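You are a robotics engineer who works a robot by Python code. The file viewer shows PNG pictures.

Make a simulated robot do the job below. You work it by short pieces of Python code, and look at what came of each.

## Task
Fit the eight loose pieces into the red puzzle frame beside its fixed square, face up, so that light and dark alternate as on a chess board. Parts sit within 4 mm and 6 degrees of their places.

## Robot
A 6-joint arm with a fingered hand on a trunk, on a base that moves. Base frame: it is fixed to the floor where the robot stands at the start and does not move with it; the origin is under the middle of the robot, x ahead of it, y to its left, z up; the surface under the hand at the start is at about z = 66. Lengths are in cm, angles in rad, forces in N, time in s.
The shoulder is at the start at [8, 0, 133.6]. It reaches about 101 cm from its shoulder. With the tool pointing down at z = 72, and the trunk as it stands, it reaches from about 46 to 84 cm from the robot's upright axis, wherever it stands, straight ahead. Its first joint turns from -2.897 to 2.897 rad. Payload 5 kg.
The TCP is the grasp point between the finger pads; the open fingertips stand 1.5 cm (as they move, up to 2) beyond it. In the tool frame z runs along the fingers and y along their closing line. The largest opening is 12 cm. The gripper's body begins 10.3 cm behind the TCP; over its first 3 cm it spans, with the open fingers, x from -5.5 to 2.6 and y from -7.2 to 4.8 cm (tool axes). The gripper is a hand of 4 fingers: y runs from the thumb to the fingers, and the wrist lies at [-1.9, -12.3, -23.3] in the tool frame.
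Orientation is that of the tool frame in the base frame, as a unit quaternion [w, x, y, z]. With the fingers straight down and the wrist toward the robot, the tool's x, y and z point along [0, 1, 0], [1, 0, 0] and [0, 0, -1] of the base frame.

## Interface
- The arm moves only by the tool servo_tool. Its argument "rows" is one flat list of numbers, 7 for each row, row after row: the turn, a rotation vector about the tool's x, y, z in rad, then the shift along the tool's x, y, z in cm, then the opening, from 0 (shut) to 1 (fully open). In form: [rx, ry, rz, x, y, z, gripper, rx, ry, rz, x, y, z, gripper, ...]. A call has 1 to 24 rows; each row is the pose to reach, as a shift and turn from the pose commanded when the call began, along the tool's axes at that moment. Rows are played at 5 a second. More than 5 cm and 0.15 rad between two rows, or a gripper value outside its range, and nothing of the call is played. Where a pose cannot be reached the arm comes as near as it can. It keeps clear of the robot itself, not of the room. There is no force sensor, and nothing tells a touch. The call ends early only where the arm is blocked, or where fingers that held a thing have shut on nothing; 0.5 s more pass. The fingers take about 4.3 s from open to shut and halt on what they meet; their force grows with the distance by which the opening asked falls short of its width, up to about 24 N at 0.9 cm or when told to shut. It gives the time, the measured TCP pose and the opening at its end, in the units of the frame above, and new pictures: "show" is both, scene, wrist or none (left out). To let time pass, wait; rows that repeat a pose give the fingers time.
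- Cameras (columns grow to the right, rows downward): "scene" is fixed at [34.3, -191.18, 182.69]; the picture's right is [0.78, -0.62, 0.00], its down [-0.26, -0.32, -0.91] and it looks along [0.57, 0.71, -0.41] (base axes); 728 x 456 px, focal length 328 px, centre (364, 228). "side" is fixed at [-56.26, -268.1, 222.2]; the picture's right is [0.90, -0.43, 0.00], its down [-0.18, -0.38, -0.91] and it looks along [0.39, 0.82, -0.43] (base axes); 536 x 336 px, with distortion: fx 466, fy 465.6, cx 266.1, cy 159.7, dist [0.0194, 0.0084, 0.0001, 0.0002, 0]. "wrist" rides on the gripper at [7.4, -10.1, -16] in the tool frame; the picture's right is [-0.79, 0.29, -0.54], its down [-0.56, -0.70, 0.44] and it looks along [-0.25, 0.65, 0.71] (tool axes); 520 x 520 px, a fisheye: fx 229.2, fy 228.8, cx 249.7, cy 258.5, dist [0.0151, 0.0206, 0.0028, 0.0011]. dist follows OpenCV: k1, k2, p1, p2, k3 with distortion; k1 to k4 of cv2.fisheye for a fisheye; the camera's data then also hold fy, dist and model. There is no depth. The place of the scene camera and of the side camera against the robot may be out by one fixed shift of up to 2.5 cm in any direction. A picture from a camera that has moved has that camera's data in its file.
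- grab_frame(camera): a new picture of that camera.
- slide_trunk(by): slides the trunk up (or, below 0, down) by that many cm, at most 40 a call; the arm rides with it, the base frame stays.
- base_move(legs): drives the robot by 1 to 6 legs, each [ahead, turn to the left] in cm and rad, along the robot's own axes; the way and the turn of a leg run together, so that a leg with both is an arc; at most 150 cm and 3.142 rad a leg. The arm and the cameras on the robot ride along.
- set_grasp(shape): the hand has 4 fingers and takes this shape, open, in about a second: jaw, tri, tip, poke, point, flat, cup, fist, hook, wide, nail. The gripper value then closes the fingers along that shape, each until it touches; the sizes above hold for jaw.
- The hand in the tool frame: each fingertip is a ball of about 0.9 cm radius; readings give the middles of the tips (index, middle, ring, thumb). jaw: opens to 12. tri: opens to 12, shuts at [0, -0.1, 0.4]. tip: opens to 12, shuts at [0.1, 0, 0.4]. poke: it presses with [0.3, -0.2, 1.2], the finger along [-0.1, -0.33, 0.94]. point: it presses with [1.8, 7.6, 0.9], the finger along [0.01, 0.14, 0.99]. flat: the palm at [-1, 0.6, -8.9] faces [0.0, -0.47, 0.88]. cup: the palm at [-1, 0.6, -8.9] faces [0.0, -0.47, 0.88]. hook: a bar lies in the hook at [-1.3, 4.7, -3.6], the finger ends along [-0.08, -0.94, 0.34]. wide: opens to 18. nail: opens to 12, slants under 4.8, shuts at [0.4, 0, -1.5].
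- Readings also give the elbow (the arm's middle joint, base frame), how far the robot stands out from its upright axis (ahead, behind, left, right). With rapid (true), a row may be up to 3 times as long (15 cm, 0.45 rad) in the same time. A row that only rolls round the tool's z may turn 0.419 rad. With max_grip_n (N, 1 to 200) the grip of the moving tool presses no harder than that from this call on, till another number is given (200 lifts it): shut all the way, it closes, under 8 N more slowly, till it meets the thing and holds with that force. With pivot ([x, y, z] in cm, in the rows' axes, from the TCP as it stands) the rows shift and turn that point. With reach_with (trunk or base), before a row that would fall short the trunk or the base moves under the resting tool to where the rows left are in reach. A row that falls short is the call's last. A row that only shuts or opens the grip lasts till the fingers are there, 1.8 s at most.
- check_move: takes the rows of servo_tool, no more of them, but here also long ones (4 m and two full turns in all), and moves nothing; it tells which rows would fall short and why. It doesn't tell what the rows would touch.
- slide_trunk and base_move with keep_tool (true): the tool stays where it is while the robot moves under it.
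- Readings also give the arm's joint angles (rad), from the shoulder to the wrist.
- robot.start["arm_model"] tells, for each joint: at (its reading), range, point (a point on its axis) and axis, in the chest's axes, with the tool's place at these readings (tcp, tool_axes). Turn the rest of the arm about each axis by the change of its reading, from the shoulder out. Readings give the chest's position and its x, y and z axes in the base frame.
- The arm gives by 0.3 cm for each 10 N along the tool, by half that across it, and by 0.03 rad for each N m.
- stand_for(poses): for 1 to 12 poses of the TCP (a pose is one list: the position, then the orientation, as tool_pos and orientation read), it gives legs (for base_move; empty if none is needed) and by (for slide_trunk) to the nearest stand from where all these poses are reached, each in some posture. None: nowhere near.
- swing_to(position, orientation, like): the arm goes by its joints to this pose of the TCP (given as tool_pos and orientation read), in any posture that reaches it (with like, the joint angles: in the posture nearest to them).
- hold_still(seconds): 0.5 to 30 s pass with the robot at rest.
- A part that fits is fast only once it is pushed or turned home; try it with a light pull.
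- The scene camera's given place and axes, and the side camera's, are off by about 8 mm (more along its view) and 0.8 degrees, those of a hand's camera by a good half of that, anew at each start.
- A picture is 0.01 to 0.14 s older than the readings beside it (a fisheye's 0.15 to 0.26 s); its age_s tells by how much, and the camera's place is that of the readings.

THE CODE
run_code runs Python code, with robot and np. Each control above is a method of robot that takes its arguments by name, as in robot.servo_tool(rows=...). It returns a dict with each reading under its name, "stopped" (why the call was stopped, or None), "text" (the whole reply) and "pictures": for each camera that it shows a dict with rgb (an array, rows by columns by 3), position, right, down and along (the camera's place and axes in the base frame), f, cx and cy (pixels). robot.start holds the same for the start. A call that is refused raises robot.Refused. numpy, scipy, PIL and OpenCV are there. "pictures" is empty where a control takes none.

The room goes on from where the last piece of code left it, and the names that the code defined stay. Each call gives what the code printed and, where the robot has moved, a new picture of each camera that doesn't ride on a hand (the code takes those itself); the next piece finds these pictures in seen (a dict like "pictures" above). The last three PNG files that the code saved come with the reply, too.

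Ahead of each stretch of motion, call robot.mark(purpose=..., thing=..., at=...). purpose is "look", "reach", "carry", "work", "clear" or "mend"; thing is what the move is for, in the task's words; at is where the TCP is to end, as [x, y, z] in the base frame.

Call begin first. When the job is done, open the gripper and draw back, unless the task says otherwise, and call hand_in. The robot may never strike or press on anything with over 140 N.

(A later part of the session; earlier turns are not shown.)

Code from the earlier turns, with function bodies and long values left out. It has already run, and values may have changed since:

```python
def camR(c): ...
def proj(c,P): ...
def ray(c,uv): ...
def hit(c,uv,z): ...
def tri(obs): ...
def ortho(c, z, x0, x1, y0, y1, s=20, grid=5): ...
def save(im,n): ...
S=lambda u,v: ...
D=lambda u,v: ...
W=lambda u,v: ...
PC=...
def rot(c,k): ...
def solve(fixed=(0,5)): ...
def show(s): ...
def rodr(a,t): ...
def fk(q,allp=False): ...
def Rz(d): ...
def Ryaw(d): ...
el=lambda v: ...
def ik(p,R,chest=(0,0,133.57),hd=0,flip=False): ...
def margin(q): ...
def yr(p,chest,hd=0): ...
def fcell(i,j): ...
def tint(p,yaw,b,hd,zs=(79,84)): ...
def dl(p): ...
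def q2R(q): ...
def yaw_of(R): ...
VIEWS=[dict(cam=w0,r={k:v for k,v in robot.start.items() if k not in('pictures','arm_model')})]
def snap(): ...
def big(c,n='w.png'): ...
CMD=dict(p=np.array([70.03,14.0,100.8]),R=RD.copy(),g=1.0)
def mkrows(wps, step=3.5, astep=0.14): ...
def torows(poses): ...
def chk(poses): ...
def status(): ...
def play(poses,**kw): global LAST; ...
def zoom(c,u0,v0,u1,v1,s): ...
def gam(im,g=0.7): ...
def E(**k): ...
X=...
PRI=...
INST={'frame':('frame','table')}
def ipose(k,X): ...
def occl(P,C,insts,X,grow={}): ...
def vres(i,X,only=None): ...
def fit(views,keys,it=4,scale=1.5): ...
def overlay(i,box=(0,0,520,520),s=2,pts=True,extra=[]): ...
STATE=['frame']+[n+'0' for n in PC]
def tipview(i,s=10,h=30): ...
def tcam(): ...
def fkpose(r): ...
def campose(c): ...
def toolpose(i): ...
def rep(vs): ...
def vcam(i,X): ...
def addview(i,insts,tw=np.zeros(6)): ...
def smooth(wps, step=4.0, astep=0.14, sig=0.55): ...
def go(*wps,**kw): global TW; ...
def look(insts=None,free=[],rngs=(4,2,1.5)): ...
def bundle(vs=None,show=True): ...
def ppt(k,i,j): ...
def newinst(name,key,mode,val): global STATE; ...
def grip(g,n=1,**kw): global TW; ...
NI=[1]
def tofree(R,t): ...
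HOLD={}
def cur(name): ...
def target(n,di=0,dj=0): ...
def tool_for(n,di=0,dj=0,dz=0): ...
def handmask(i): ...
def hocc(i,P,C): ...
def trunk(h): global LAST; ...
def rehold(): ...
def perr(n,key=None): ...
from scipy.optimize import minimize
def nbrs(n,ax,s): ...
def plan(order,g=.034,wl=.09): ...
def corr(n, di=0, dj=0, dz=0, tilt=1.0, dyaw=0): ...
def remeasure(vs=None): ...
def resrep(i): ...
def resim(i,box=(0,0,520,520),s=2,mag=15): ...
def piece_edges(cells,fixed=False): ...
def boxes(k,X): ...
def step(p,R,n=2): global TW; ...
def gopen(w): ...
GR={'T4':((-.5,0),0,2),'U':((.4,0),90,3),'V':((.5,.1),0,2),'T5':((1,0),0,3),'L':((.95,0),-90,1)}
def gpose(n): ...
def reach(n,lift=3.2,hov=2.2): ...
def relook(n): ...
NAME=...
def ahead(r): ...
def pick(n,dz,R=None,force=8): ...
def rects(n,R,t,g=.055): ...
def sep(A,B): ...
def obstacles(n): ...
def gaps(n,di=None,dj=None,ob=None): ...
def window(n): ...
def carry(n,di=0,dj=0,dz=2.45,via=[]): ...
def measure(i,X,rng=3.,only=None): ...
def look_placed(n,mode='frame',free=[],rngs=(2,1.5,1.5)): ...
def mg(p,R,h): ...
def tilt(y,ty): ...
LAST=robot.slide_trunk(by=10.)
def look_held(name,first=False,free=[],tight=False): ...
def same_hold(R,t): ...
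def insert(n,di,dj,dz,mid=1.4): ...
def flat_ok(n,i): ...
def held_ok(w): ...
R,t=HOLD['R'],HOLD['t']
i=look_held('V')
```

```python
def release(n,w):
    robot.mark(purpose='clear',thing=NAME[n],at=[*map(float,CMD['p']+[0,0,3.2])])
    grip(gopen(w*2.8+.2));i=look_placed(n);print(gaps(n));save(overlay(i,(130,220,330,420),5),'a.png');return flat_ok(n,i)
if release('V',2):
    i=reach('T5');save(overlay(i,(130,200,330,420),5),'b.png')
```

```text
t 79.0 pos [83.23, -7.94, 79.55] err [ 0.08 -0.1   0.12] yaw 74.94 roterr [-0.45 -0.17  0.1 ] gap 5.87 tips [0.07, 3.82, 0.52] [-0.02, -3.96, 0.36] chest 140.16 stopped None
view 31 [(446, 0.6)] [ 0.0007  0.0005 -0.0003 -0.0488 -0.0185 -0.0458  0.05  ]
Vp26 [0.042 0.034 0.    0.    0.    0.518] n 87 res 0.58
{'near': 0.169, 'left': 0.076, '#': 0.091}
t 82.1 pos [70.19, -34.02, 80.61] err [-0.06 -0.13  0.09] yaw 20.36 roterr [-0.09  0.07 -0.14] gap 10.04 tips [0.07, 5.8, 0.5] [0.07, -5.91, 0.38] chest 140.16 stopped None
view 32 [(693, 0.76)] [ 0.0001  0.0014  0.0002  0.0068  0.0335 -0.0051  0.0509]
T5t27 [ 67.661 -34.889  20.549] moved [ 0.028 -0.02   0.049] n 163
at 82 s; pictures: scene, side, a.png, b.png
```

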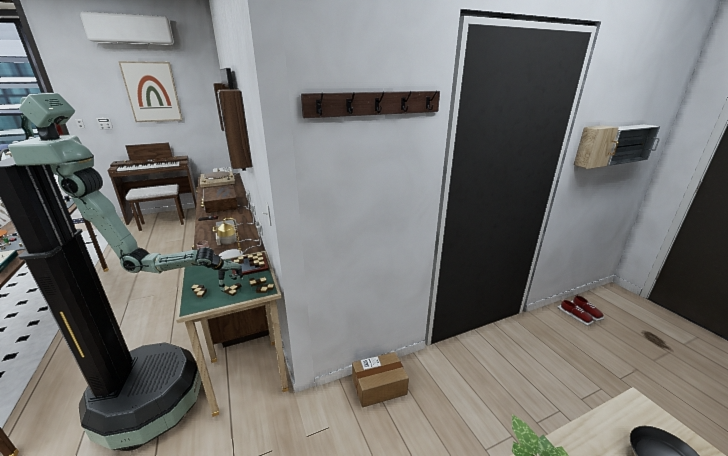

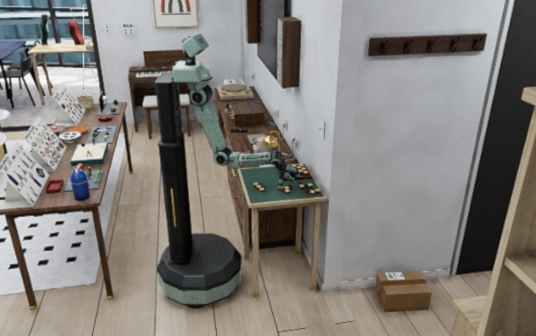

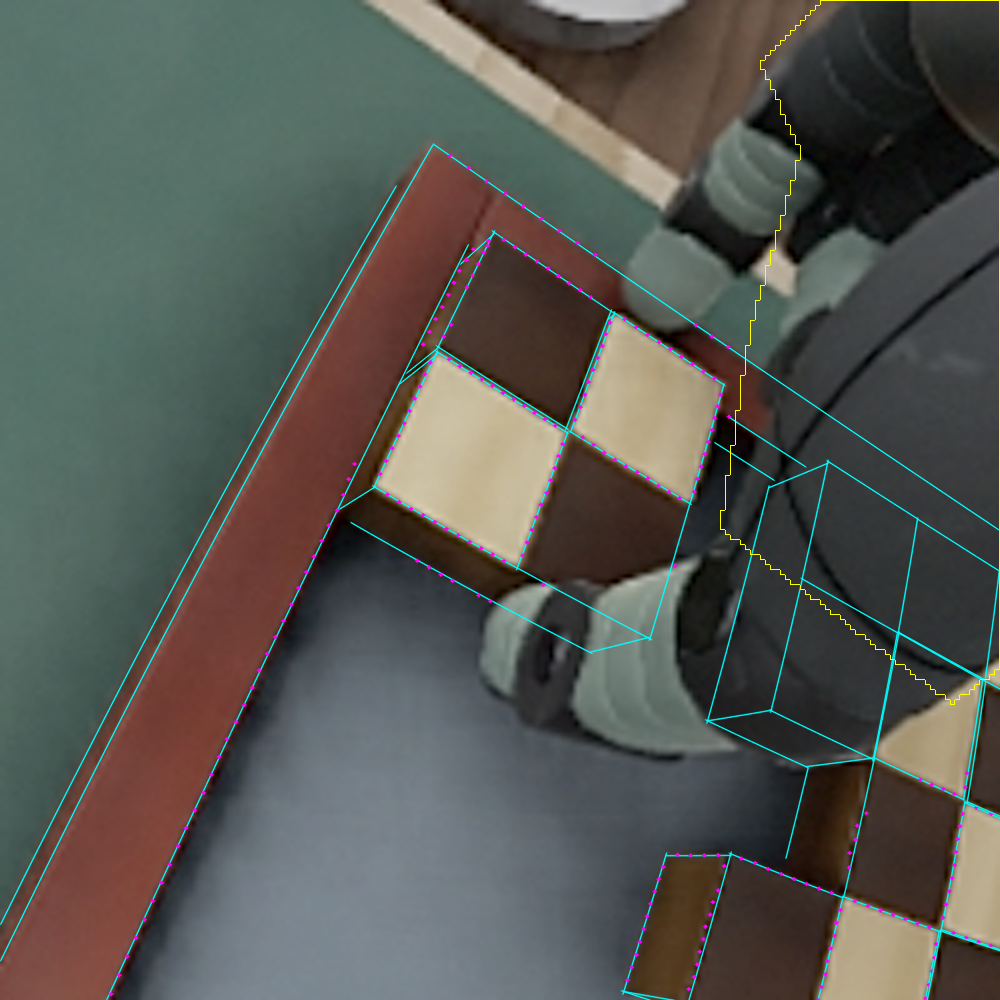

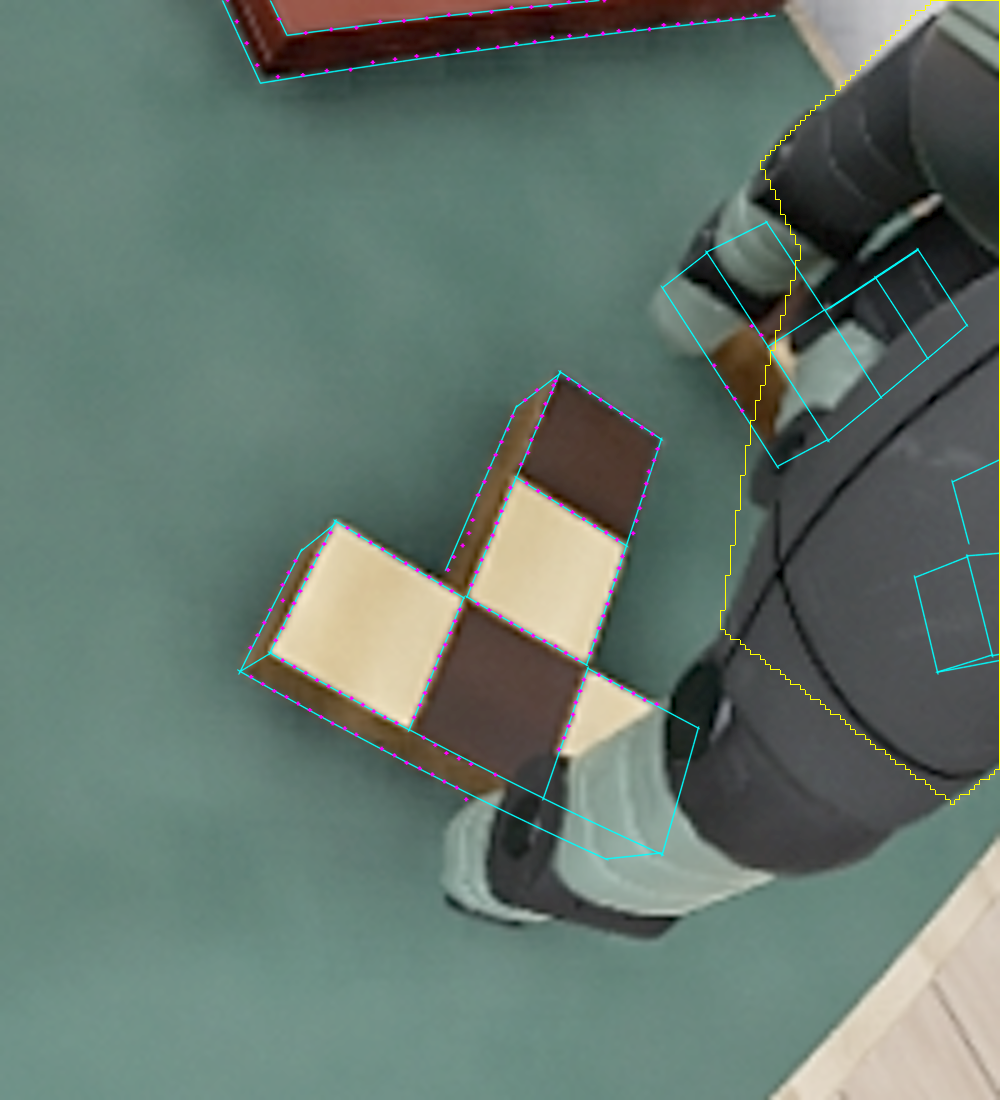

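```python
i=pick('T5',-.03);save(overlay(i,(150,230,330,400),6),'a.png')
if held_ok(3):
    window('T5');i=carry('T5',.07,-.06);save(overlay(i,(60,140,360,480),3),'b.png')
    bundle(show=False);rehold();print([(n,perr(n)) for n in('F','T4','U','V','T5')]);window('T5')
```

```text
t 83.4 pos [70.33, -33.94, 78.54] err [0.03 0.01 0.25] yaw 20.36 roterr [-0.09  0.07 -0.19] gap 10.04 tips [0.07, 5.8, 0.5] [0.07, -5.91, 0.38] chest 140.16 stopped None
view 33 [(718, 0.8)] [-0.0012  0.0012 -0.0002  0.0218 -0.0956  0.0377  0.1944]
T5t28 [ 67.653 -34.89   20.582] moved [-0.008 -0.001  0.033] n 167
t 85.1 pos [70.33, -33.94, 78.56] err [0.03 0.01 0.27] yaw 20.36 roterr [-0.09  0.07 -0.19] gap 7.83 tips [0.03, 4.68, 0.43] [0.01, -4.95, 0.35] chest 140.16 stopped None
view 34 [(711, 0.8)] {'frame': 0.88, 'W0': 1.31, 'Fp6': 0.7, 'T4p13': 0.67, 'Up20': 1.09, 'Vp26': 0.73, 'T5h29': 0.57}
T5h29 [ 6.7488e+01 -3.4942e+01  2.0817e+01  7.6402e+01 -1.7500e-01  3.0000e-03] n 157 in tool: top [ 0.153 -2.957  0.17 ] normal [-0.   -0.12] yaw 0.44 tcp-cmd [ 0.015 -0.096  0.212] [-0.22  0.12 -0.18]
T5 best 0.066 i [-0.04  0.12] j [-0.14 -0.02]
clock: 86.1
tool_pos: [70.69, -33.47, 81.56]
orientation: [0.002, 0.56, 0.828, -0.003]
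finger_gap: 4.88
shape: tip
fingertips: [[0.14, 2.89, 0.48], [-1.12, -0.38, -6.5], [-3.29, -0.64, -7.41], [-0.01, -3.46, 0.3]]
joint angles: [0.22, 0.22, 0.0, 1.564, 0.552, -1.447, -1.033]
elbow: [33.45, -18.63, 101.66]
joints allow a turn about the tool's z of: [2.793, -2.094]
trunk travel left (down, up): [-68.3, 15.7]
robot x, y, heading: [16.25, -6.84, -0.455]
stands out: [67.3, 29.6, 33.8, 33.8]
chest position: [16.49, -7.0, 140.15]
chest axes: [[0.8985, -0.4389, 0.0], [0.4389, 0.8985, -0.0001], [0.0, 0.0001, 1.0]]
stopped in row 4: the held thing left the tool; the commanded pose is now the measured one
t 86.1 pos [70.69, -33.47, 81.56] err [-15.58 -23.2   -0.13] yaw 21.86 roterr [ -0.29  -0.27 -52.28] gap 4.88 tips [0.14, 2.89, 0.48] [-0.01, -3.46, 0.3] chest 140.15 stopped stopped in row 4: the held thing left the tool; the commanded pose is now the measured one
view 35 [(533, 0.88)] {'frame': 0.83, 'W0': 1.38, 'L0': 0.35, 'Fp6': 0.58, 'T4p13': 0.67, 'Up20': 0.8, 'Vp26': 0.73, 'T5h30': 1.0}
T5h30 [ 67.959 -34.401  22.182  79.396  -0.334  -0.141] n 6 in tool: top [ 0.178 -2.958  0.174] normal [ 0.02 -0.15] yaw 0.36 tcp-cmd [-15.501 -23.183  -0.192] [ -0.26  -0.25 -52.31]
err [ -9.657 -25.888   2.255  -0.162  -0.339 -52.398] {}
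[('F', array([ 0.03 , -0.048,  0.   ,  0.   ,  0.   , -0.145])), ('T4', array([ 0.016, -0.007,  0.   ,  0.   ,  0.   ,  0.12 ])), ('U', array([ 0.07 , -0.096,  0.   ,  0.   ,  0.   ,  0.302])), ('V', array([0.056, 0.023, 0.   , 0.   , 0.   , 0.559])), ('T5', array([ -9.654, -25.888,   2.258,  -0.182,  -0.337, -52.332]))]
T5 best 0.067 i [-0.02  0.12] j [-0.14 -0.02]
at 86 s; pictures: scene, side, a.png, b.png
```

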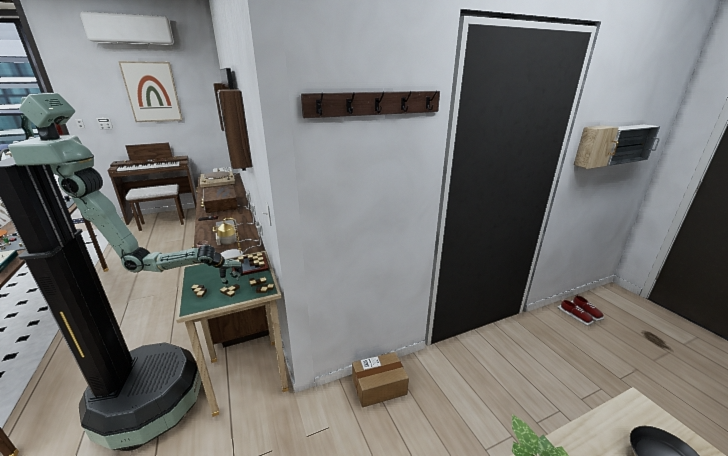

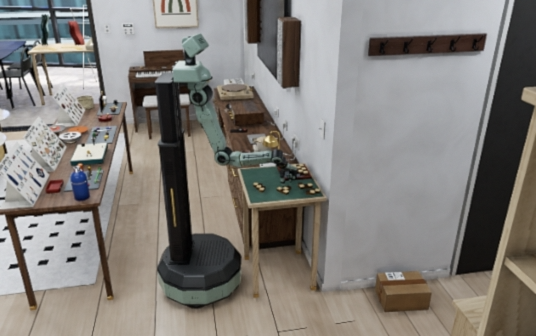

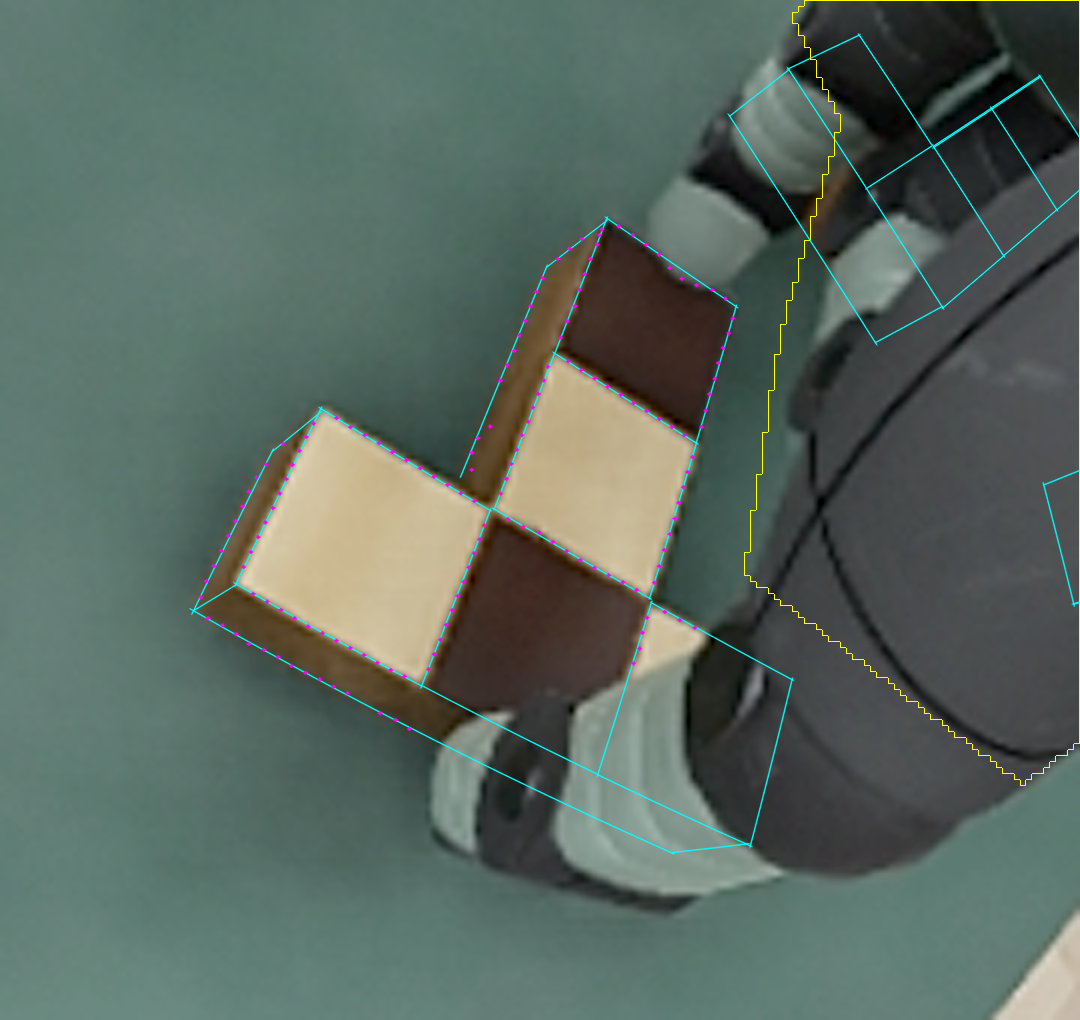

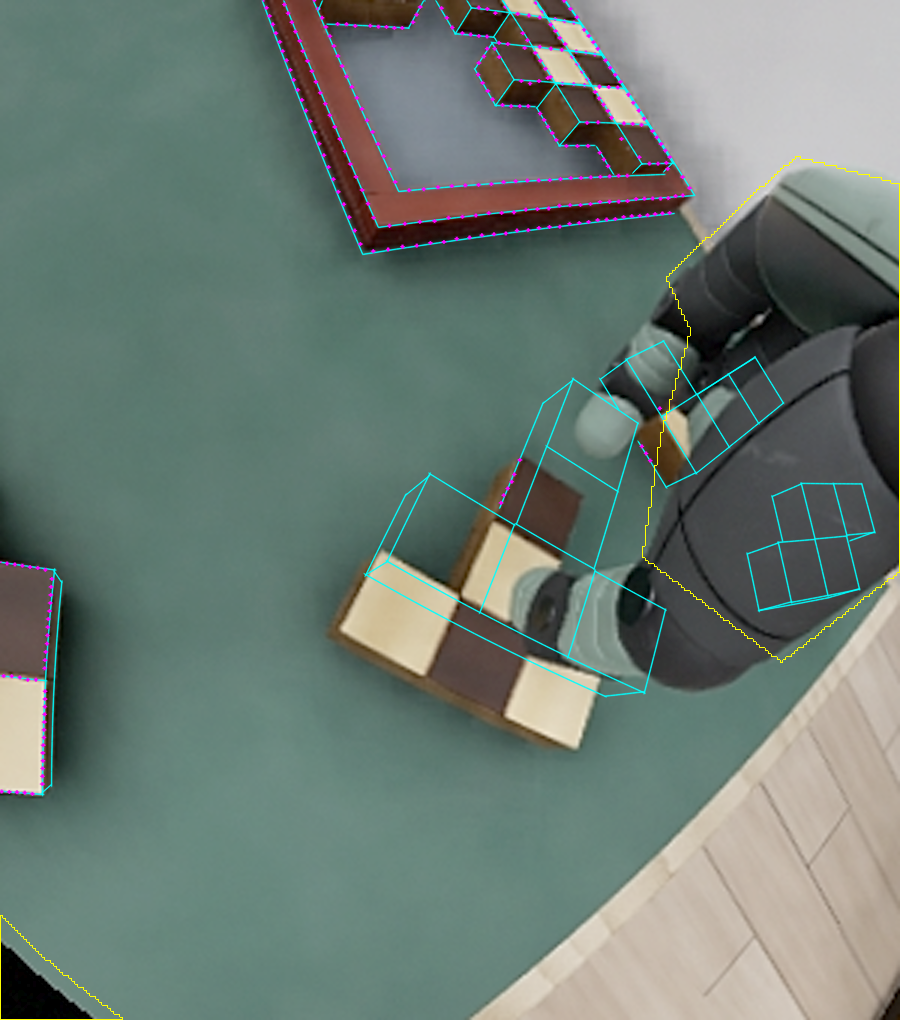

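```python
VIEWS[35]['obs'].pop('T5h30');c=vcam(35,X);ztop=X['z0'][0]+X['dims'][2]
a,b_=hit(c,[60+400/3,140+612/3],ztop),hit(c,[60+553/3,140+701/3],ztop);d=a-b_
newinst('T5','T5x','table',[*((a+b_)/2)[:2],np.degrees(np.arctan2(d[1],d[0]))-90]);VIEWS[35]['insts']=list(STATE);VIEWS[35]['skip']=['T5x']
CMD.update(p=np.array(LAST['tool_pos']),R=q2R(LAST['orientation']),g=0.4);TW=np.array([0,0,0,0,0,-.5])
i=relook('T5');rep([35,i]);print(VIEWS[i]['tp'][0],CMD['p']);save(overlay(i,(130,220,330,420),5),'a.png')
for j,v in enumerate(VIEWS):
    if 'cmd' in v and j<35: print(j,(toolpose(j)[0]-v['cmd']['p']).round(2),(v['tp'][0]-v['cmd']['p']).round(2),round(X['v%d'%j][6],2))
```

```text
view 36 [(682, 0.71)] [ 0.0005  0.0011 -0.0005  0.0484 -0.0029 -0.0019  0.0607]
T5t31 [ 66.612 -35.243  20.941] moved [0.122 0.073 2.584] n 166
35 tcp [ 70.76 -33.44  81.5 ] yaw 21.82 vs reading [-0.   -0.09  0.01] [-0.04  0.01 -0.12] tool axes [ 0.03 -0.04  0.12]
36 tcp [ 70.77 -33.42  81.44] yaw 21.86 vs reading [ 0.02 -0.05 -0.05] [-0.06  0.09 -0.06] tool axes [ 0.1  -0.02  0.06]
[ 70.745173   -33.42277243  81.49226126] [ 70.69 -33.47  81.56]
4 [-0.04 -0.08  0.05] [-0.11 -0.1   0.04] -0.0
5 [-0.01 -0.09  0.01] [-0.03 -0.09 -0.01] 0.01
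6 [-0.05 -0.06  0.16] [-0.07 -0.09  0.02] 0.2
7 [-0.04 -0.06 -0.  ] [-0.08 -0.09  0.02] 0.05
8 [-0.08 -0.03  0.02] [-0.02 -0.04  0.07] 0.2
9 [-0.08  0.08  0.16] [-0.08 -0.    0.06] 0.15
10 [-0.05  0.03  0.08] [-0.03 -0.03  0.15] -0.06
11 [0.01 0.04 0.05] [-0.02  0.05  0.09] 0.05
12 [ 0.   -0.06  0.23] [-0.03 -0.01  0.12] 0.14
13 [-0.01  0.    0.13] [-0.03 -0.01  0.06] 0.15
14 [-0.01  0.01  0.09] [-0.02  0.01  0.09] 0.05
15 [-0.   -0.03  0.25] [ 0.01 -0.03  0.18] 0.13
16 [ 0.01 -0.02  0.21] [-0.01 -0.01  0.11] 0.21
17 [-0.02  0.02  0.2 ] [-0.01 -0.05  0.19] 0.06
18 [ 0.01 -0.    0.13] [ 0.01 -0.06  0.24] 0.05
19 [ 0.04 -0.01  0.09] [ 0.07 -0.07 -0.02] 0.11
20 [-0.04 -0.    0.07] [ 0.05 -0.05 -0.03] 0.18
21 [-0.03 -0.01 -0.  ] [ 0.05 -0.05 -0.02] 0.05
22 [ 0.   -0.05  0.13] [-0.02  0.01 -0.  ] 0.2
23 [-0.04 -0.06  0.14] [-0.04 -0.07  0.07] 0.12
24 [ 0.01 -0.05  0.08] [0.09 0.01 0.05] 0.08
25 [-0.01 -0.06  0.05] [0.07 0.   0.07] 0.05
26 [-0.01 -0.03  0.19] [-0.02 -0.05  0.1 ] 0.12
27 [-0.01 -0.    0.21] [-0.01  0.02  0.17] 0.09
28 [-0.02 -0.    0.15] [-0.01  0.02  0.16] 0.05
29 [-0.06 -0.04  0.08] [-0.03 -0.03  0.08] 0.01
30 [-0.04 -0.03  0.13] [ 0.01 -0.04  0.07] 0.12
31 [-0.02 -0.04  0.04] [ 0.02 -0.04  0.1 ] 0.05
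32 [-0.07 -0.04  0.15] [-0.05 -0.1   0.13] 0.05
33 [ 0.02 -0.1   0.31] [0.02 0.01 0.21] 0.2
34 [ 0.01 -0.08  0.21] [ 0.02 -0.    0.24] 0.05
at 87 s; pictures: a.png
```

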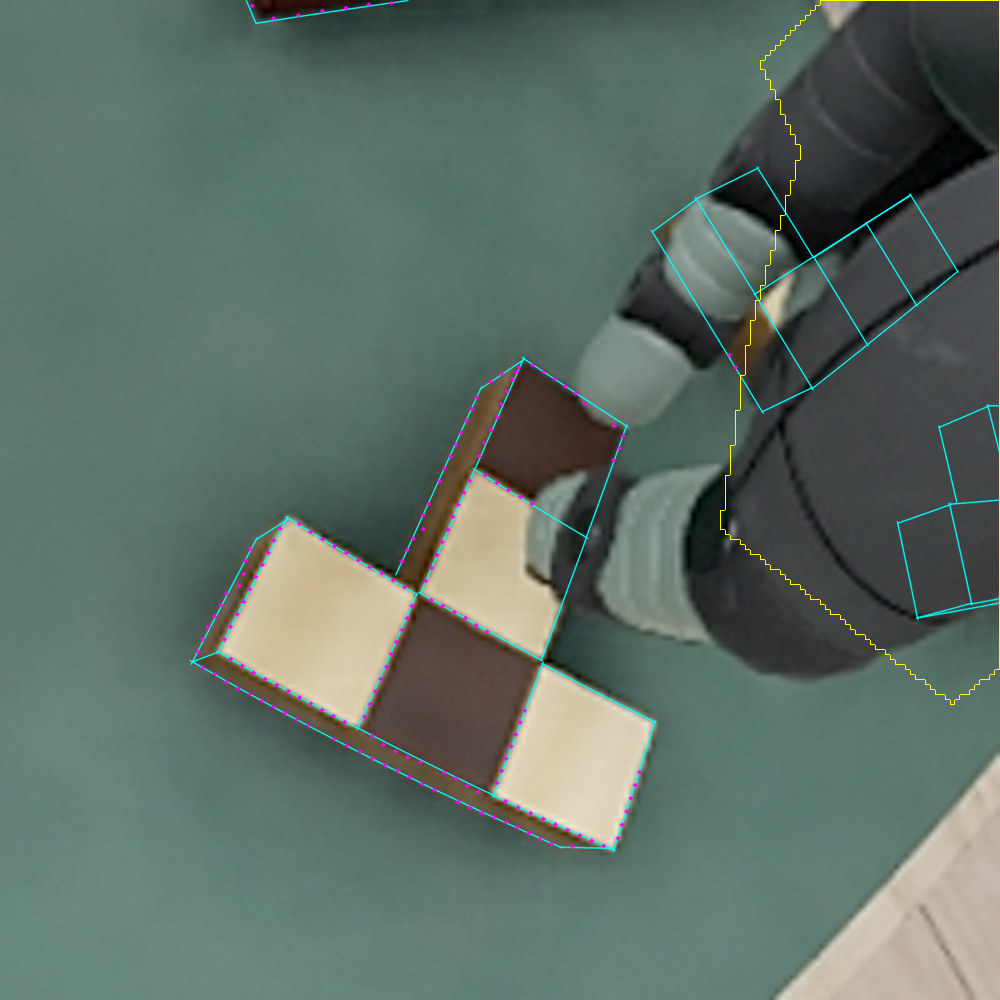

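```python
def rest_off(i):
    v=VIEWS[i];p=toolpose(i)[0]-v['tw'][3:]*.13
    return .6*p+.4*v['tp'][0]-v['cmd']['p']
def pick(n,dz,R=None,force=8):
    gp,yw,g=gpose(n);R=Ryaw(yw) if R is None else R;off=rest_off(len(VIEWS)-1);tip=R@np.array([.03,0,.42]);gp=gp-tip-[0,0,.42]
    go((gp+[0,0,1.5]-off,R,None,1.),(gp+[0,0,dz]-off,R,None,1.))
    old=X[cur(n)].copy();i=relook(n);e=(CMD['p']+rest_off(i)-gp)[2]-dz;print('height error %.2f'%e)
    if np.linalg.norm(X[cur(n)][:2]-old[:2])>.25 or len(VIEWS[i]['obs'].get(cur(n),{'K':[]})['K'])<50 or abs(e)>.12: print('NOT CLOSED');return i
    grip(0.,max_grip_n=force);return look_held(n,True)
_play=play
def play(poses,**kw):
    r=_play(poses,**kw)
    if r['stopped']:
        CMD.update(p=np.array(r['tool_pos']),R=q2R(r['orientation']));raise RuntimeError(r['stopped'])
    return r
gp,yw,g=gpose('T5');robot.mark(purpose='mend',thing=NAME['T5'],at=[*map(float,gp)])
CMD['g']=0.15;ps=[(p,R,g) for p,R,_ in smooth([(gp+[0,0,2.2],yw,g)])];TW=np.zeros(6);play(ps)
i=relook('T5');print(rest_off(i))
if LAST['finger_gap']>9.2:
    i=pick('T5',-.15);save(overlay(i,(150,230,330,400),6),'a.png')
```

```text
t 92.1 pos [69.25, -34.34, 80.4] err [ 0.02 -0.1  -0.11] yaw 20.87 roterr [-0.25  0.04 -0.07] gap 10.19 tips [0.02, 5.82, 0.54] [-0.03, -5.94, 0.39] chest 140.16 stopped None
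view 37 [(705, 0.76)] [-0.0008  0.0012 -0.0005  0.0056  0.0437 -0.0056  0.05  ]
T5t32 [ 66.612 -35.245  21.035] moved [ 0.    -0.002  0.093] n 162
[ 0.06678582  0.00022052 -0.12171878]
t 93.4 pos [69.25, -34.3, 78.34] err [ 0.08 -0.03  0.06] yaw 20.87 roterr [-0.25  0.04 -0.16] gap 10.19 tips [0.02, 5.82, 0.54] [-0.03, -5.94, 0.39] chest 140.16 stopped None
view 38 [(707, 0.78)] [-0.      0.0007  0.0001  0.0114  0.0453 -0.0113  0.0065]
T5t33 [ 66.623 -35.244  21.087] moved [0.012 0.001 0.053] n 164
height error 0.07
t 95.5 pos [69.24, -34.29, 78.32] err [ 0.07 -0.02  0.04] yaw 20.87 roterr [-0.25  0.04 -0.16] gap 7.99 tips [-0.11, 4.79, 0.49] [0.03, -5.04, 0.47] chest 140.16 stopped None
view 39 [(696, 0.76)] {'frame': 0.89, 'W0': 1.12, 'Fp6': 0.69, 'T4p13': 0.54, 'Up20': 0.74, 'Vp26': 0.55, 'T5h34': 0.52}
T5h34 [ 6.6613e+01 -3.5230e+01  2.1270e+01  7.6383e+01 -4.0000e-02 -2.8000e-02] n 156 in tool: top [-2.000e-03 -2.861e+00 -7.600e-02] normal [-0.19 -0.14] yaw 0.39 tcp-cmd [ 0.117  0.062 -0.051] [-0.26  0.03 -0.15]
at 96 s; pictures: scene, side, a.png
```

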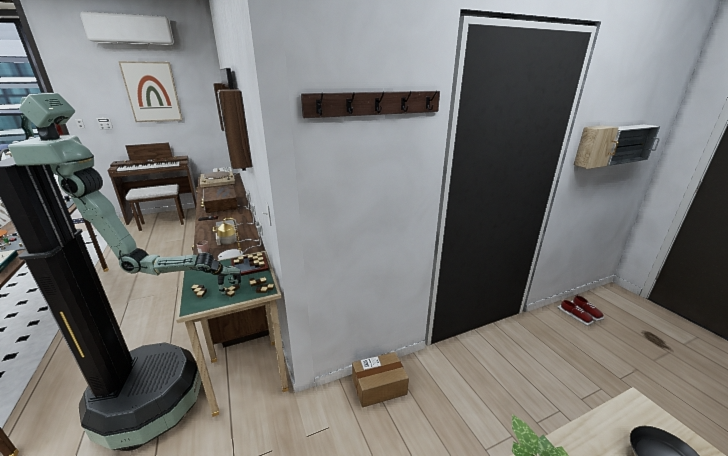

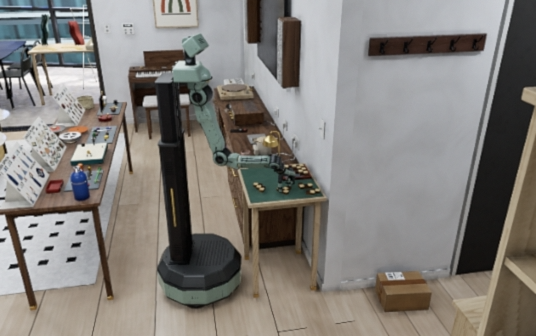

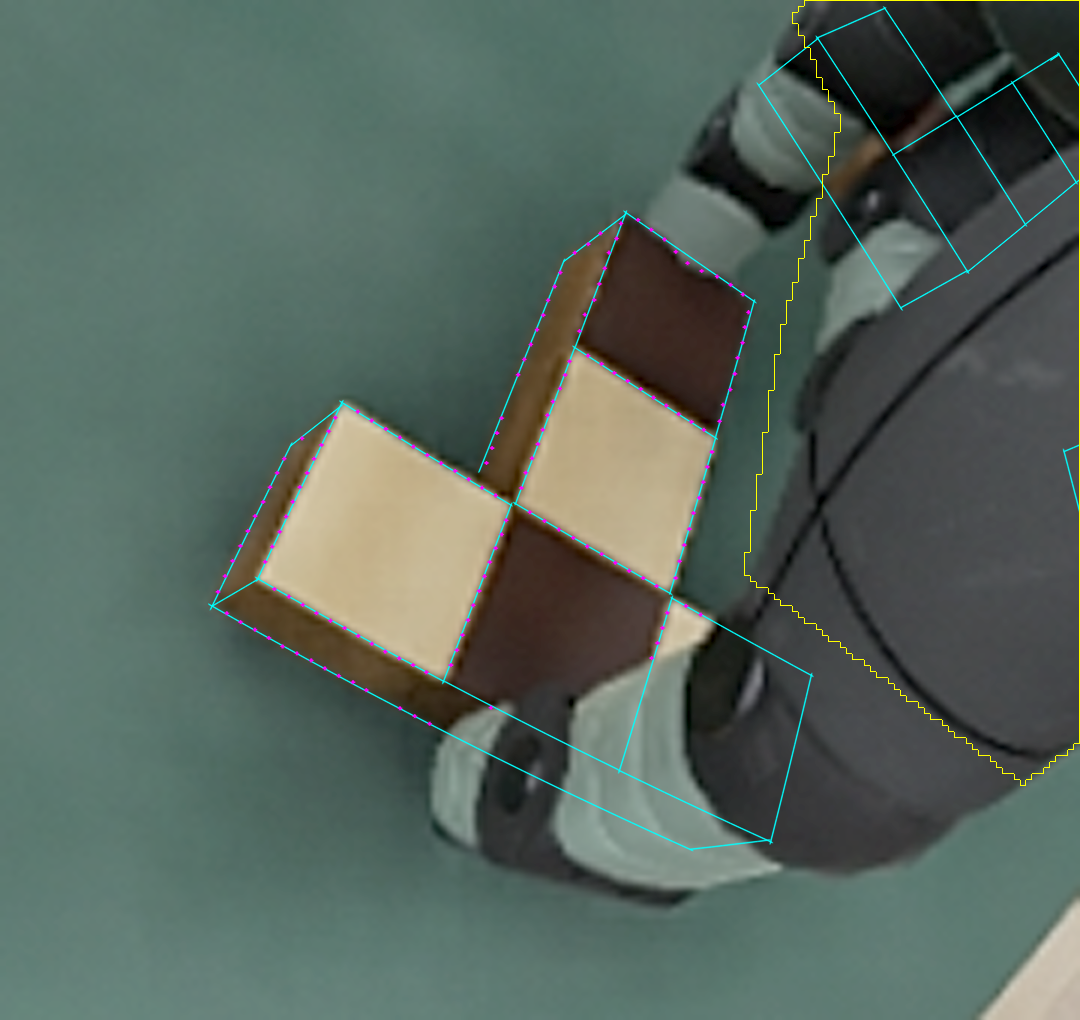

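```python
i=carry('T5',.05,-.08,dz=2.6);save(overlay(i,(60,140,360,480),3),'b.png')
bundle(show=False);rehold();print([(n,perr(n)) for n in('F','T4','U','V','T5')]);window('T5')
```

```text
t 98.8 pos [86.19, -10.3, 81.47] err [ 0.13  0.03 -0.11] yaw 74.26 roterr [-0.08 -0.05  0.08] gap 7.98 tips [-0.11, 4.79, 0.49] [0.03, -5.04, 0.47] chest 140.16 stopped None
view 40 [(593, 0.6)] {'frame': 0.66, 'Fp6': 0.48, 'T4p13': 0.53, 'Up20': 2.61, 'Vp26': 0.58, 'T5h35': 0.58}
T5h35 [ 8.5383e+01 -1.2962e+01  7.4013e+01  7.9687e+01  1.0000e-01 -8.5000e-02] n 157 in tool: top [-1.00e-03 -2.86e+00 -7.40e-02] normal [-0.19 -0.2 ] yaw -0.13 tcp-cmd [ 0.1    0.113 -0.044] [ 0.04 -0.07 -0.04]
err [ 0.131  0.06   2.554  0.119 -0.055 -0.555] {'left': 0.054, 'F': 0.017, 'U': -0.054, 'V': 0.029}
[('F', array([ 0.028, -0.049,  0.   ,  0.   ,  0.   , -0.146])), ('T4', array([ 0.014, -0.009,  0.   ,  0.   ,  0.   ,  0.11 ])), ('U', array([ 0.068, -0.096,  0.   ,  0.   ,  0.   ,  0.285])), ('V', array([0.06 , 0.022, 0.   , 0.   , 0.   , 0.554])), ('T5', array([ 0.13 ,  0.056,  2.559,  0.108, -0.049, -0.566]))]
T5 best 0.068 i [-0.02  0.12] j [-0.14 -0.02]
at 99 s; pictures: scene, side, b.png
```

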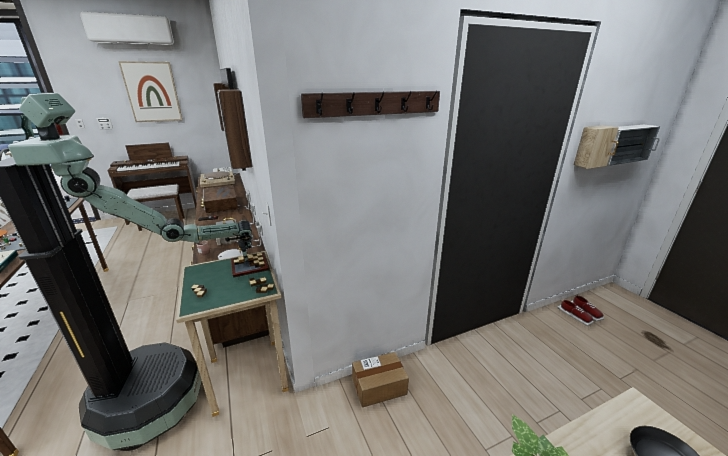

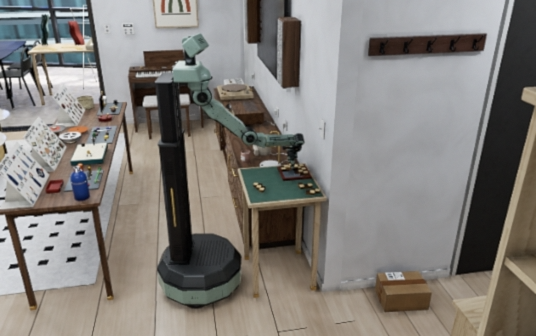

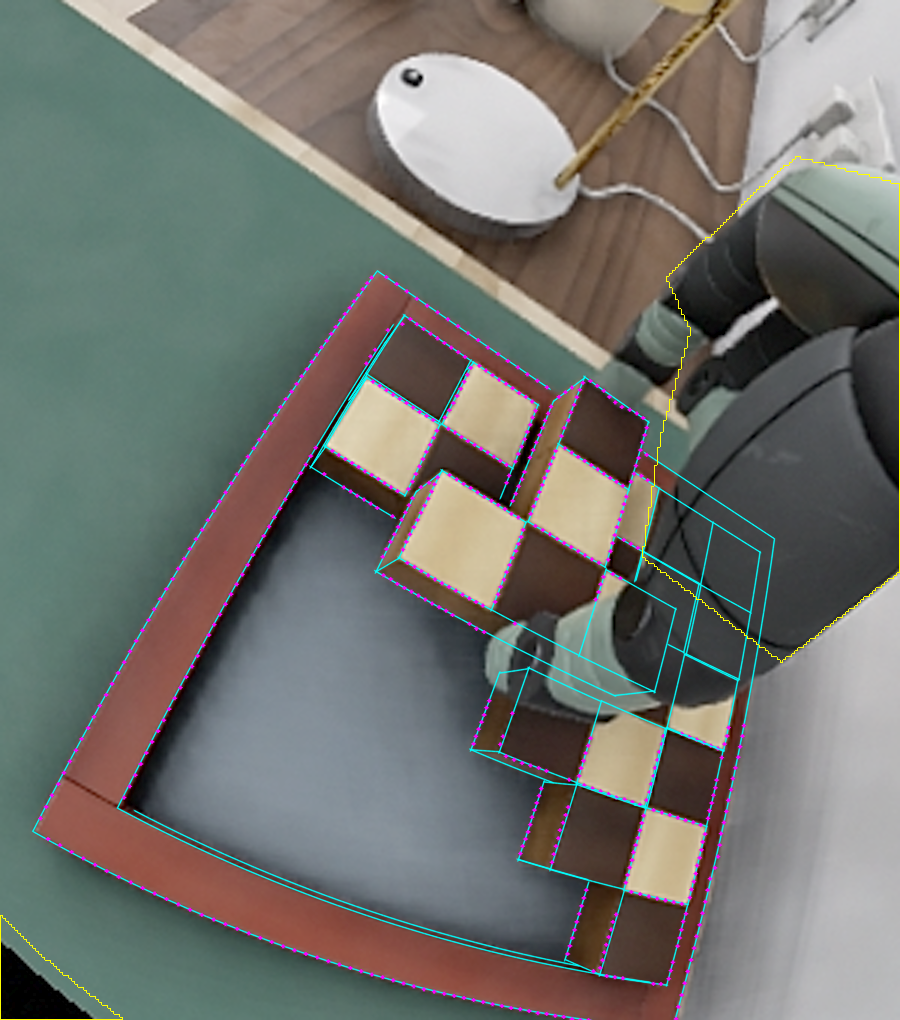

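```python
def tpose(n,di,dj,dy):
    R,t=target(n,di,dj);cm=np.r_[np.mean([c[:2] for c in PC[n]],0)*X['dims'][0],0];R2=Rz(dy)@R;return R2,t+R@cm-R2@cm
def best(n,skip=[]):
    rs=rects(n,*target(n));prs=[(k,B) for a,B in obstacles(n) for k,A in enumerate(rs) if sep(A,B)<1. and a not in skip]
    def f(x): rs=rects(n,*tpose(n,x[0],x[1],x[2]*10));return np.array([sep(rs[k],B) for k,B in prs])
    x=minimize(lambda x:np.log(np.exp(-f(x)/.01).sum())+20*x@x,[0,0,0],method='Nelder-Mead',options=dict(initial_simplex=np.vstack([np.zeros(3),.03*np.eye(3)]))).x
    print(n,'best',(x*[1,1,10]).round(3),'gap %.3f'%f(x).min());return x*[1,1,10]
B=best('T5')
step(*corr('T5',B[0],B[1],2.15,tilt=.5,dyaw=B[2]),n=3)
i=look_held('T5');print('err',perr('T5'),gaps('T5'))
```

```text
T5 best [ 0.055 -0.073 -0.146] gap 0.070
t 99.7 pos [85.99, -10.37, 81.16] err [ 0.04  0.06 -0.01] yaw 74.60 roterr [-0.05 -0.2  -0.  ] gap 7.98 tips [-0.11, 4.79, 0.49] [0.03, -5.04, 0.47] chest 140.16 stopped None
view 41 [(589, 0.64)] {'frame': 0.69, 'Fp6': 0.58, 'T4p13': 0.58, 'Up20': 1.48, 'Vp26': 0.56, 'T5h36': 0.61}
T5h36 [ 8.5318e+01 -1.3084e+01  7.4457e+01  7.9225e+01  5.0000e-02 -1.2100e-01] n 146 in tool: top [ 0.004 -2.865 -0.078] normal [-0.18 -0.12] yaw -0.13 tcp-cmd [ 0.131  0.103 -0.1  ] [ 0.11 -0.15 -0.01]
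err [ 0.083 -0.071  2.096  0.081 -0.103 -0.112] {'left': 0.193, 'F': 0.059, 'U': 0.068, 'V': 0.111}
at 100 s; pictures: scene, side
```

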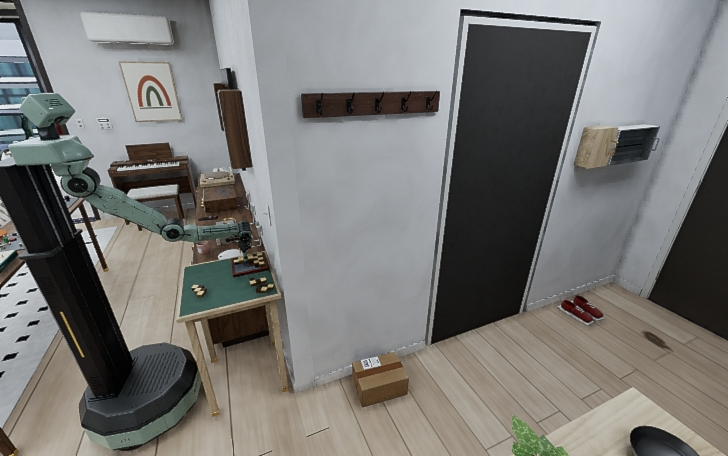

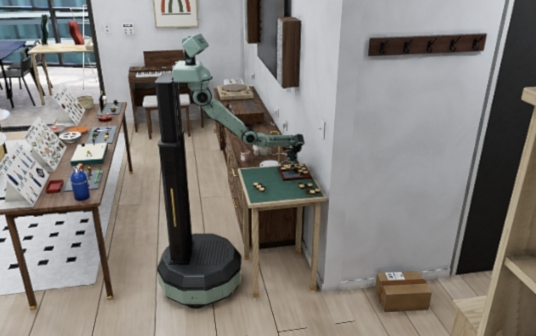

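```python
R,t=HOLD['R'],HOLD['t']
step(*corr('T5',.06,-.07,1.45,tilt=0,dyaw=-.12),n=3)
i=look_held('T5');print('err',perr('T5'),gaps('T5'))
if same_hold(R,t) and perr('T5')[2]<1.65:
    step(*corr('T5',.06,.0,.58,tilt=0,dyaw=-.05),n=4)
    i=look_held('T5');print('err',perr('T5'),gaps('T5'));same_hold(R,t)
save(overlay(i,(130,220,330,420),5),'a.png')
```

```text
t 100.6 pos [85.96, -10.32, 80.57] err [0.03 0.1  0.04] yaw 74.60 roterr [-0.05 -0.2   0.01] gap 7.98 tips [-0.11, 4.79, 0.49] [0.03, -5.04, 0.47] chest 140.16 stopped None
view 42 [(589, 0.62)] {'frame': 0.75, 'Fp6': 0.56, 'T4p13': 0.64, 'Up20': 1.55, 'Vp26': 0.53, 'T5h37': 0.55}
T5h37 [ 8.5235e+01 -1.3101e+01  7.4407e+01  7.8665e+01  5.4000e-02 -7.7000e-02] n 143 in tool: top [ 0.004 -2.867 -0.078] normal [-0.24 -0.14] yaw -0.18 tcp-cmd [ 0.072  0.08  -0.015] [ 0.08 -0.16 -0.01]
err [ 0.009 -0.11   1.536  0.073 -0.059 -0.163] {'left': 0.23, 'F': 0.034, 'U': 0.108, 'V': 0.037}
hold change 0.002 cm 0.08 deg
t 101.7 pos [86.21, -10.26, 79.44] err [ 0.21  0.07 -0.13] yaw 74.60 roterr [-0.05 -0.2  -0.11] gap 7.97 tips [-0.11, 4.79, 0.49] [-0.05, -4.99, 0.45] chest 140.16 stopped None
view 43 [(600, 0.67)] {'frame': 0.71, 'Fp6': 1.44, 'T4p13': 0.61, 'Vp26': 0.44, 'T5h38': 0.53}
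T5h38 [ 85.39  -13.054  74.94   77.701  -0.133  -0.647] n 134 in tool: top [-0.052 -2.88  -0.086] normal [ 0.42 -0.12] yaw 0.42 tcp-cmd [ 0.085  0.067 -0.031] [ 0.09 -0.11 -0.18]
err [ 0.131 -0.023  0.572  0.042 -0.659  0.37 ] {'left': 0.139, 'F': -0.014, 'U': 0.004, 'V': 0.16}
hold change 0.078 cm 0.81 deg
at 102 s; pictures: scene, side, a.png
```

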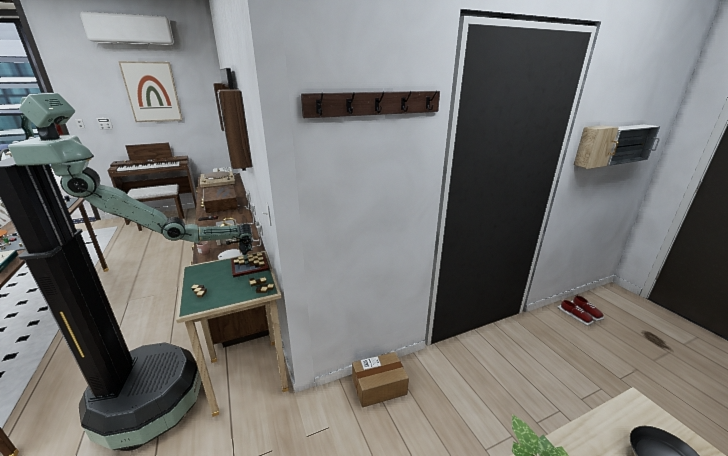

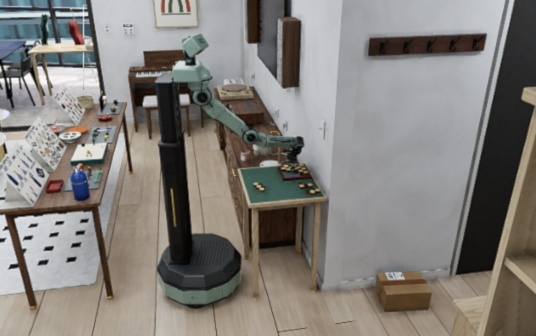

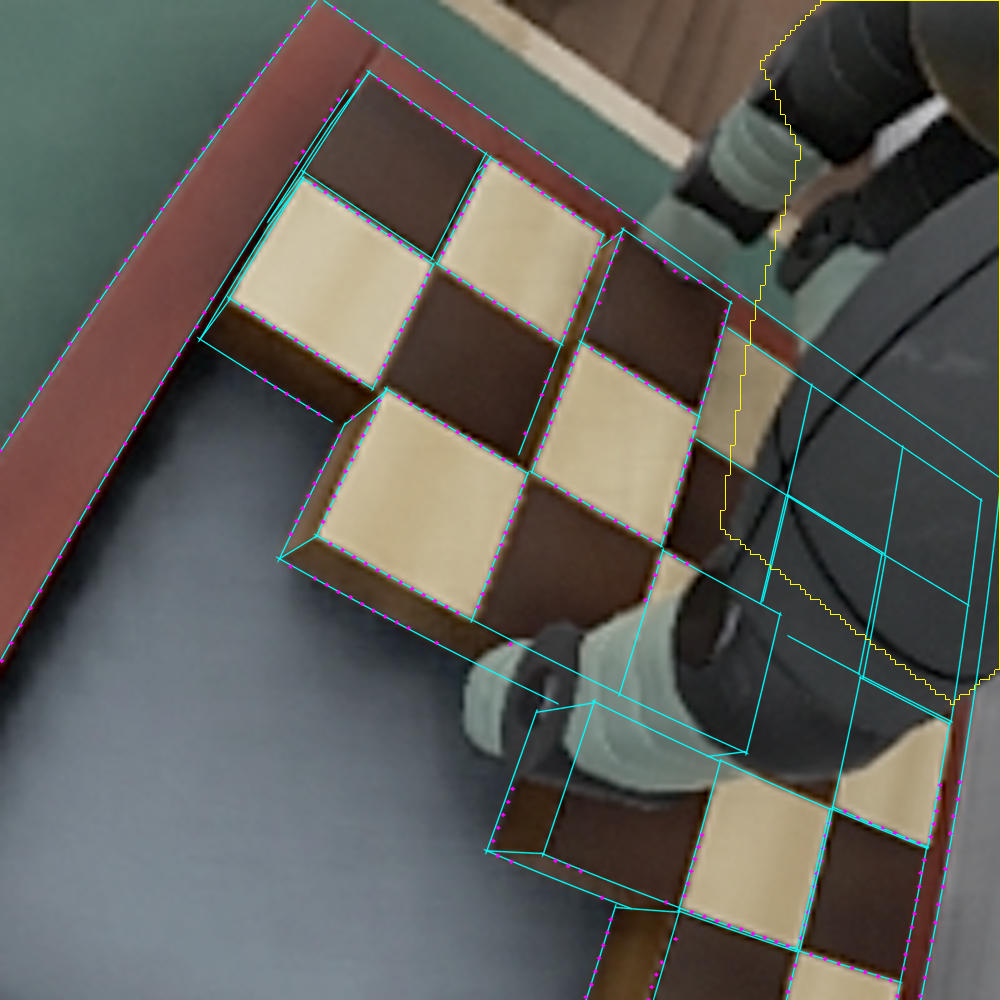

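```python
def renew(skip=None):
    ks=[]
    for k in list(STATE):
        if INST[k][1]=='frame' and INST[k][0]!=skip:
            NI[0]+=1;n=INST[k][0];key=n+'p%d'%NI[0];newinst(n,key,'frame',X[k]);PRI[key]=(X[key].copy(),np.array([.04,.04,.4]));ks.append(key)
    return ks
def placed(): print({INST[k][0]:perr(INST[k][0])[[0,1,5]].tolist() for k in STATE if INST[k][1]=='frame'})
def release(n,w,op=.2):
    robot.mark(purpose='clear',thing=NAME[n],at=[*map(float,CMD['p']+[0,0,3.2])])
    grip(gopen(w*2.8+op));i=look_placed(n,free=renew());print(gaps(n));placed();save(overlay(i,(130,220,330,420),5),'a.png');return flat_ok(n,i)
GR['L']=((1,.22),0,3)
if release('T5',3):
    gp,yw,g=gpose('L');print(gp,yw,dl(gp),dl(gpose('L')[0]+Ryaw(yw)@[-6,5,0]))
    i=reach('L');save(overlay(i,(130,200,330,420),5),'b.png')
```

```text
t 103.0 pos [86.23, -10.25, 79.48] err [ 0.23  0.08 -0.09] yaw 74.60 roterr [-0.05 -0.2  -0.11] gap 8.68 tips [0.03, 5.19, 0.46] [-0.13, -5.29, 0.33] chest 140.16 stopped None
view 44 [(595, 0.58)] [ 0.0007  0.0006 -0.0009 -0.0293 -0.0167 -0.0268  0.05  ]
T5p43 [0.133 0.008 0.    0.    0.    0.202] n 115 res 0.53
{'left': 0.111, 'F': 0.043, 'U': 0.019, 'V': 0.147}
{'F': [0.075, -0.034, 0.094], 'T4': [0.014, -0.018, 0.035], 'U': [0.081, -0.065, 0.095], 'V': [0.059, 0.033, 0.418], 'T5': [0.133, 0.008, 0.202]}
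[ 83.26011386 -35.59572512  78.30623841] -10.276176806916975 [ 89.4 -14.4] [ 94.8 -20.1]
t 106.7 pos [83.44, -35.59, 80.49] err [ 0.18  0.01 -0.02] yaw -9.98 roterr [-0.15  0.18  0.3 ] gap 9.84 tips [-0.07, 5.79, 0.56] [-0.03, -5.86, 0.46] chest 140.16 stopped None
view 45 [(643, 0.67)] [ 0.0021  0.001  -0.0005  0.0014  0.0393  0.0335  0.2479]
Lt44 [ 80.4   -35.736 -10.307] moved [ 0.004 -0.034 -0.031] n 144
at 107 s; pictures: scene, side, a.png, b.png
```

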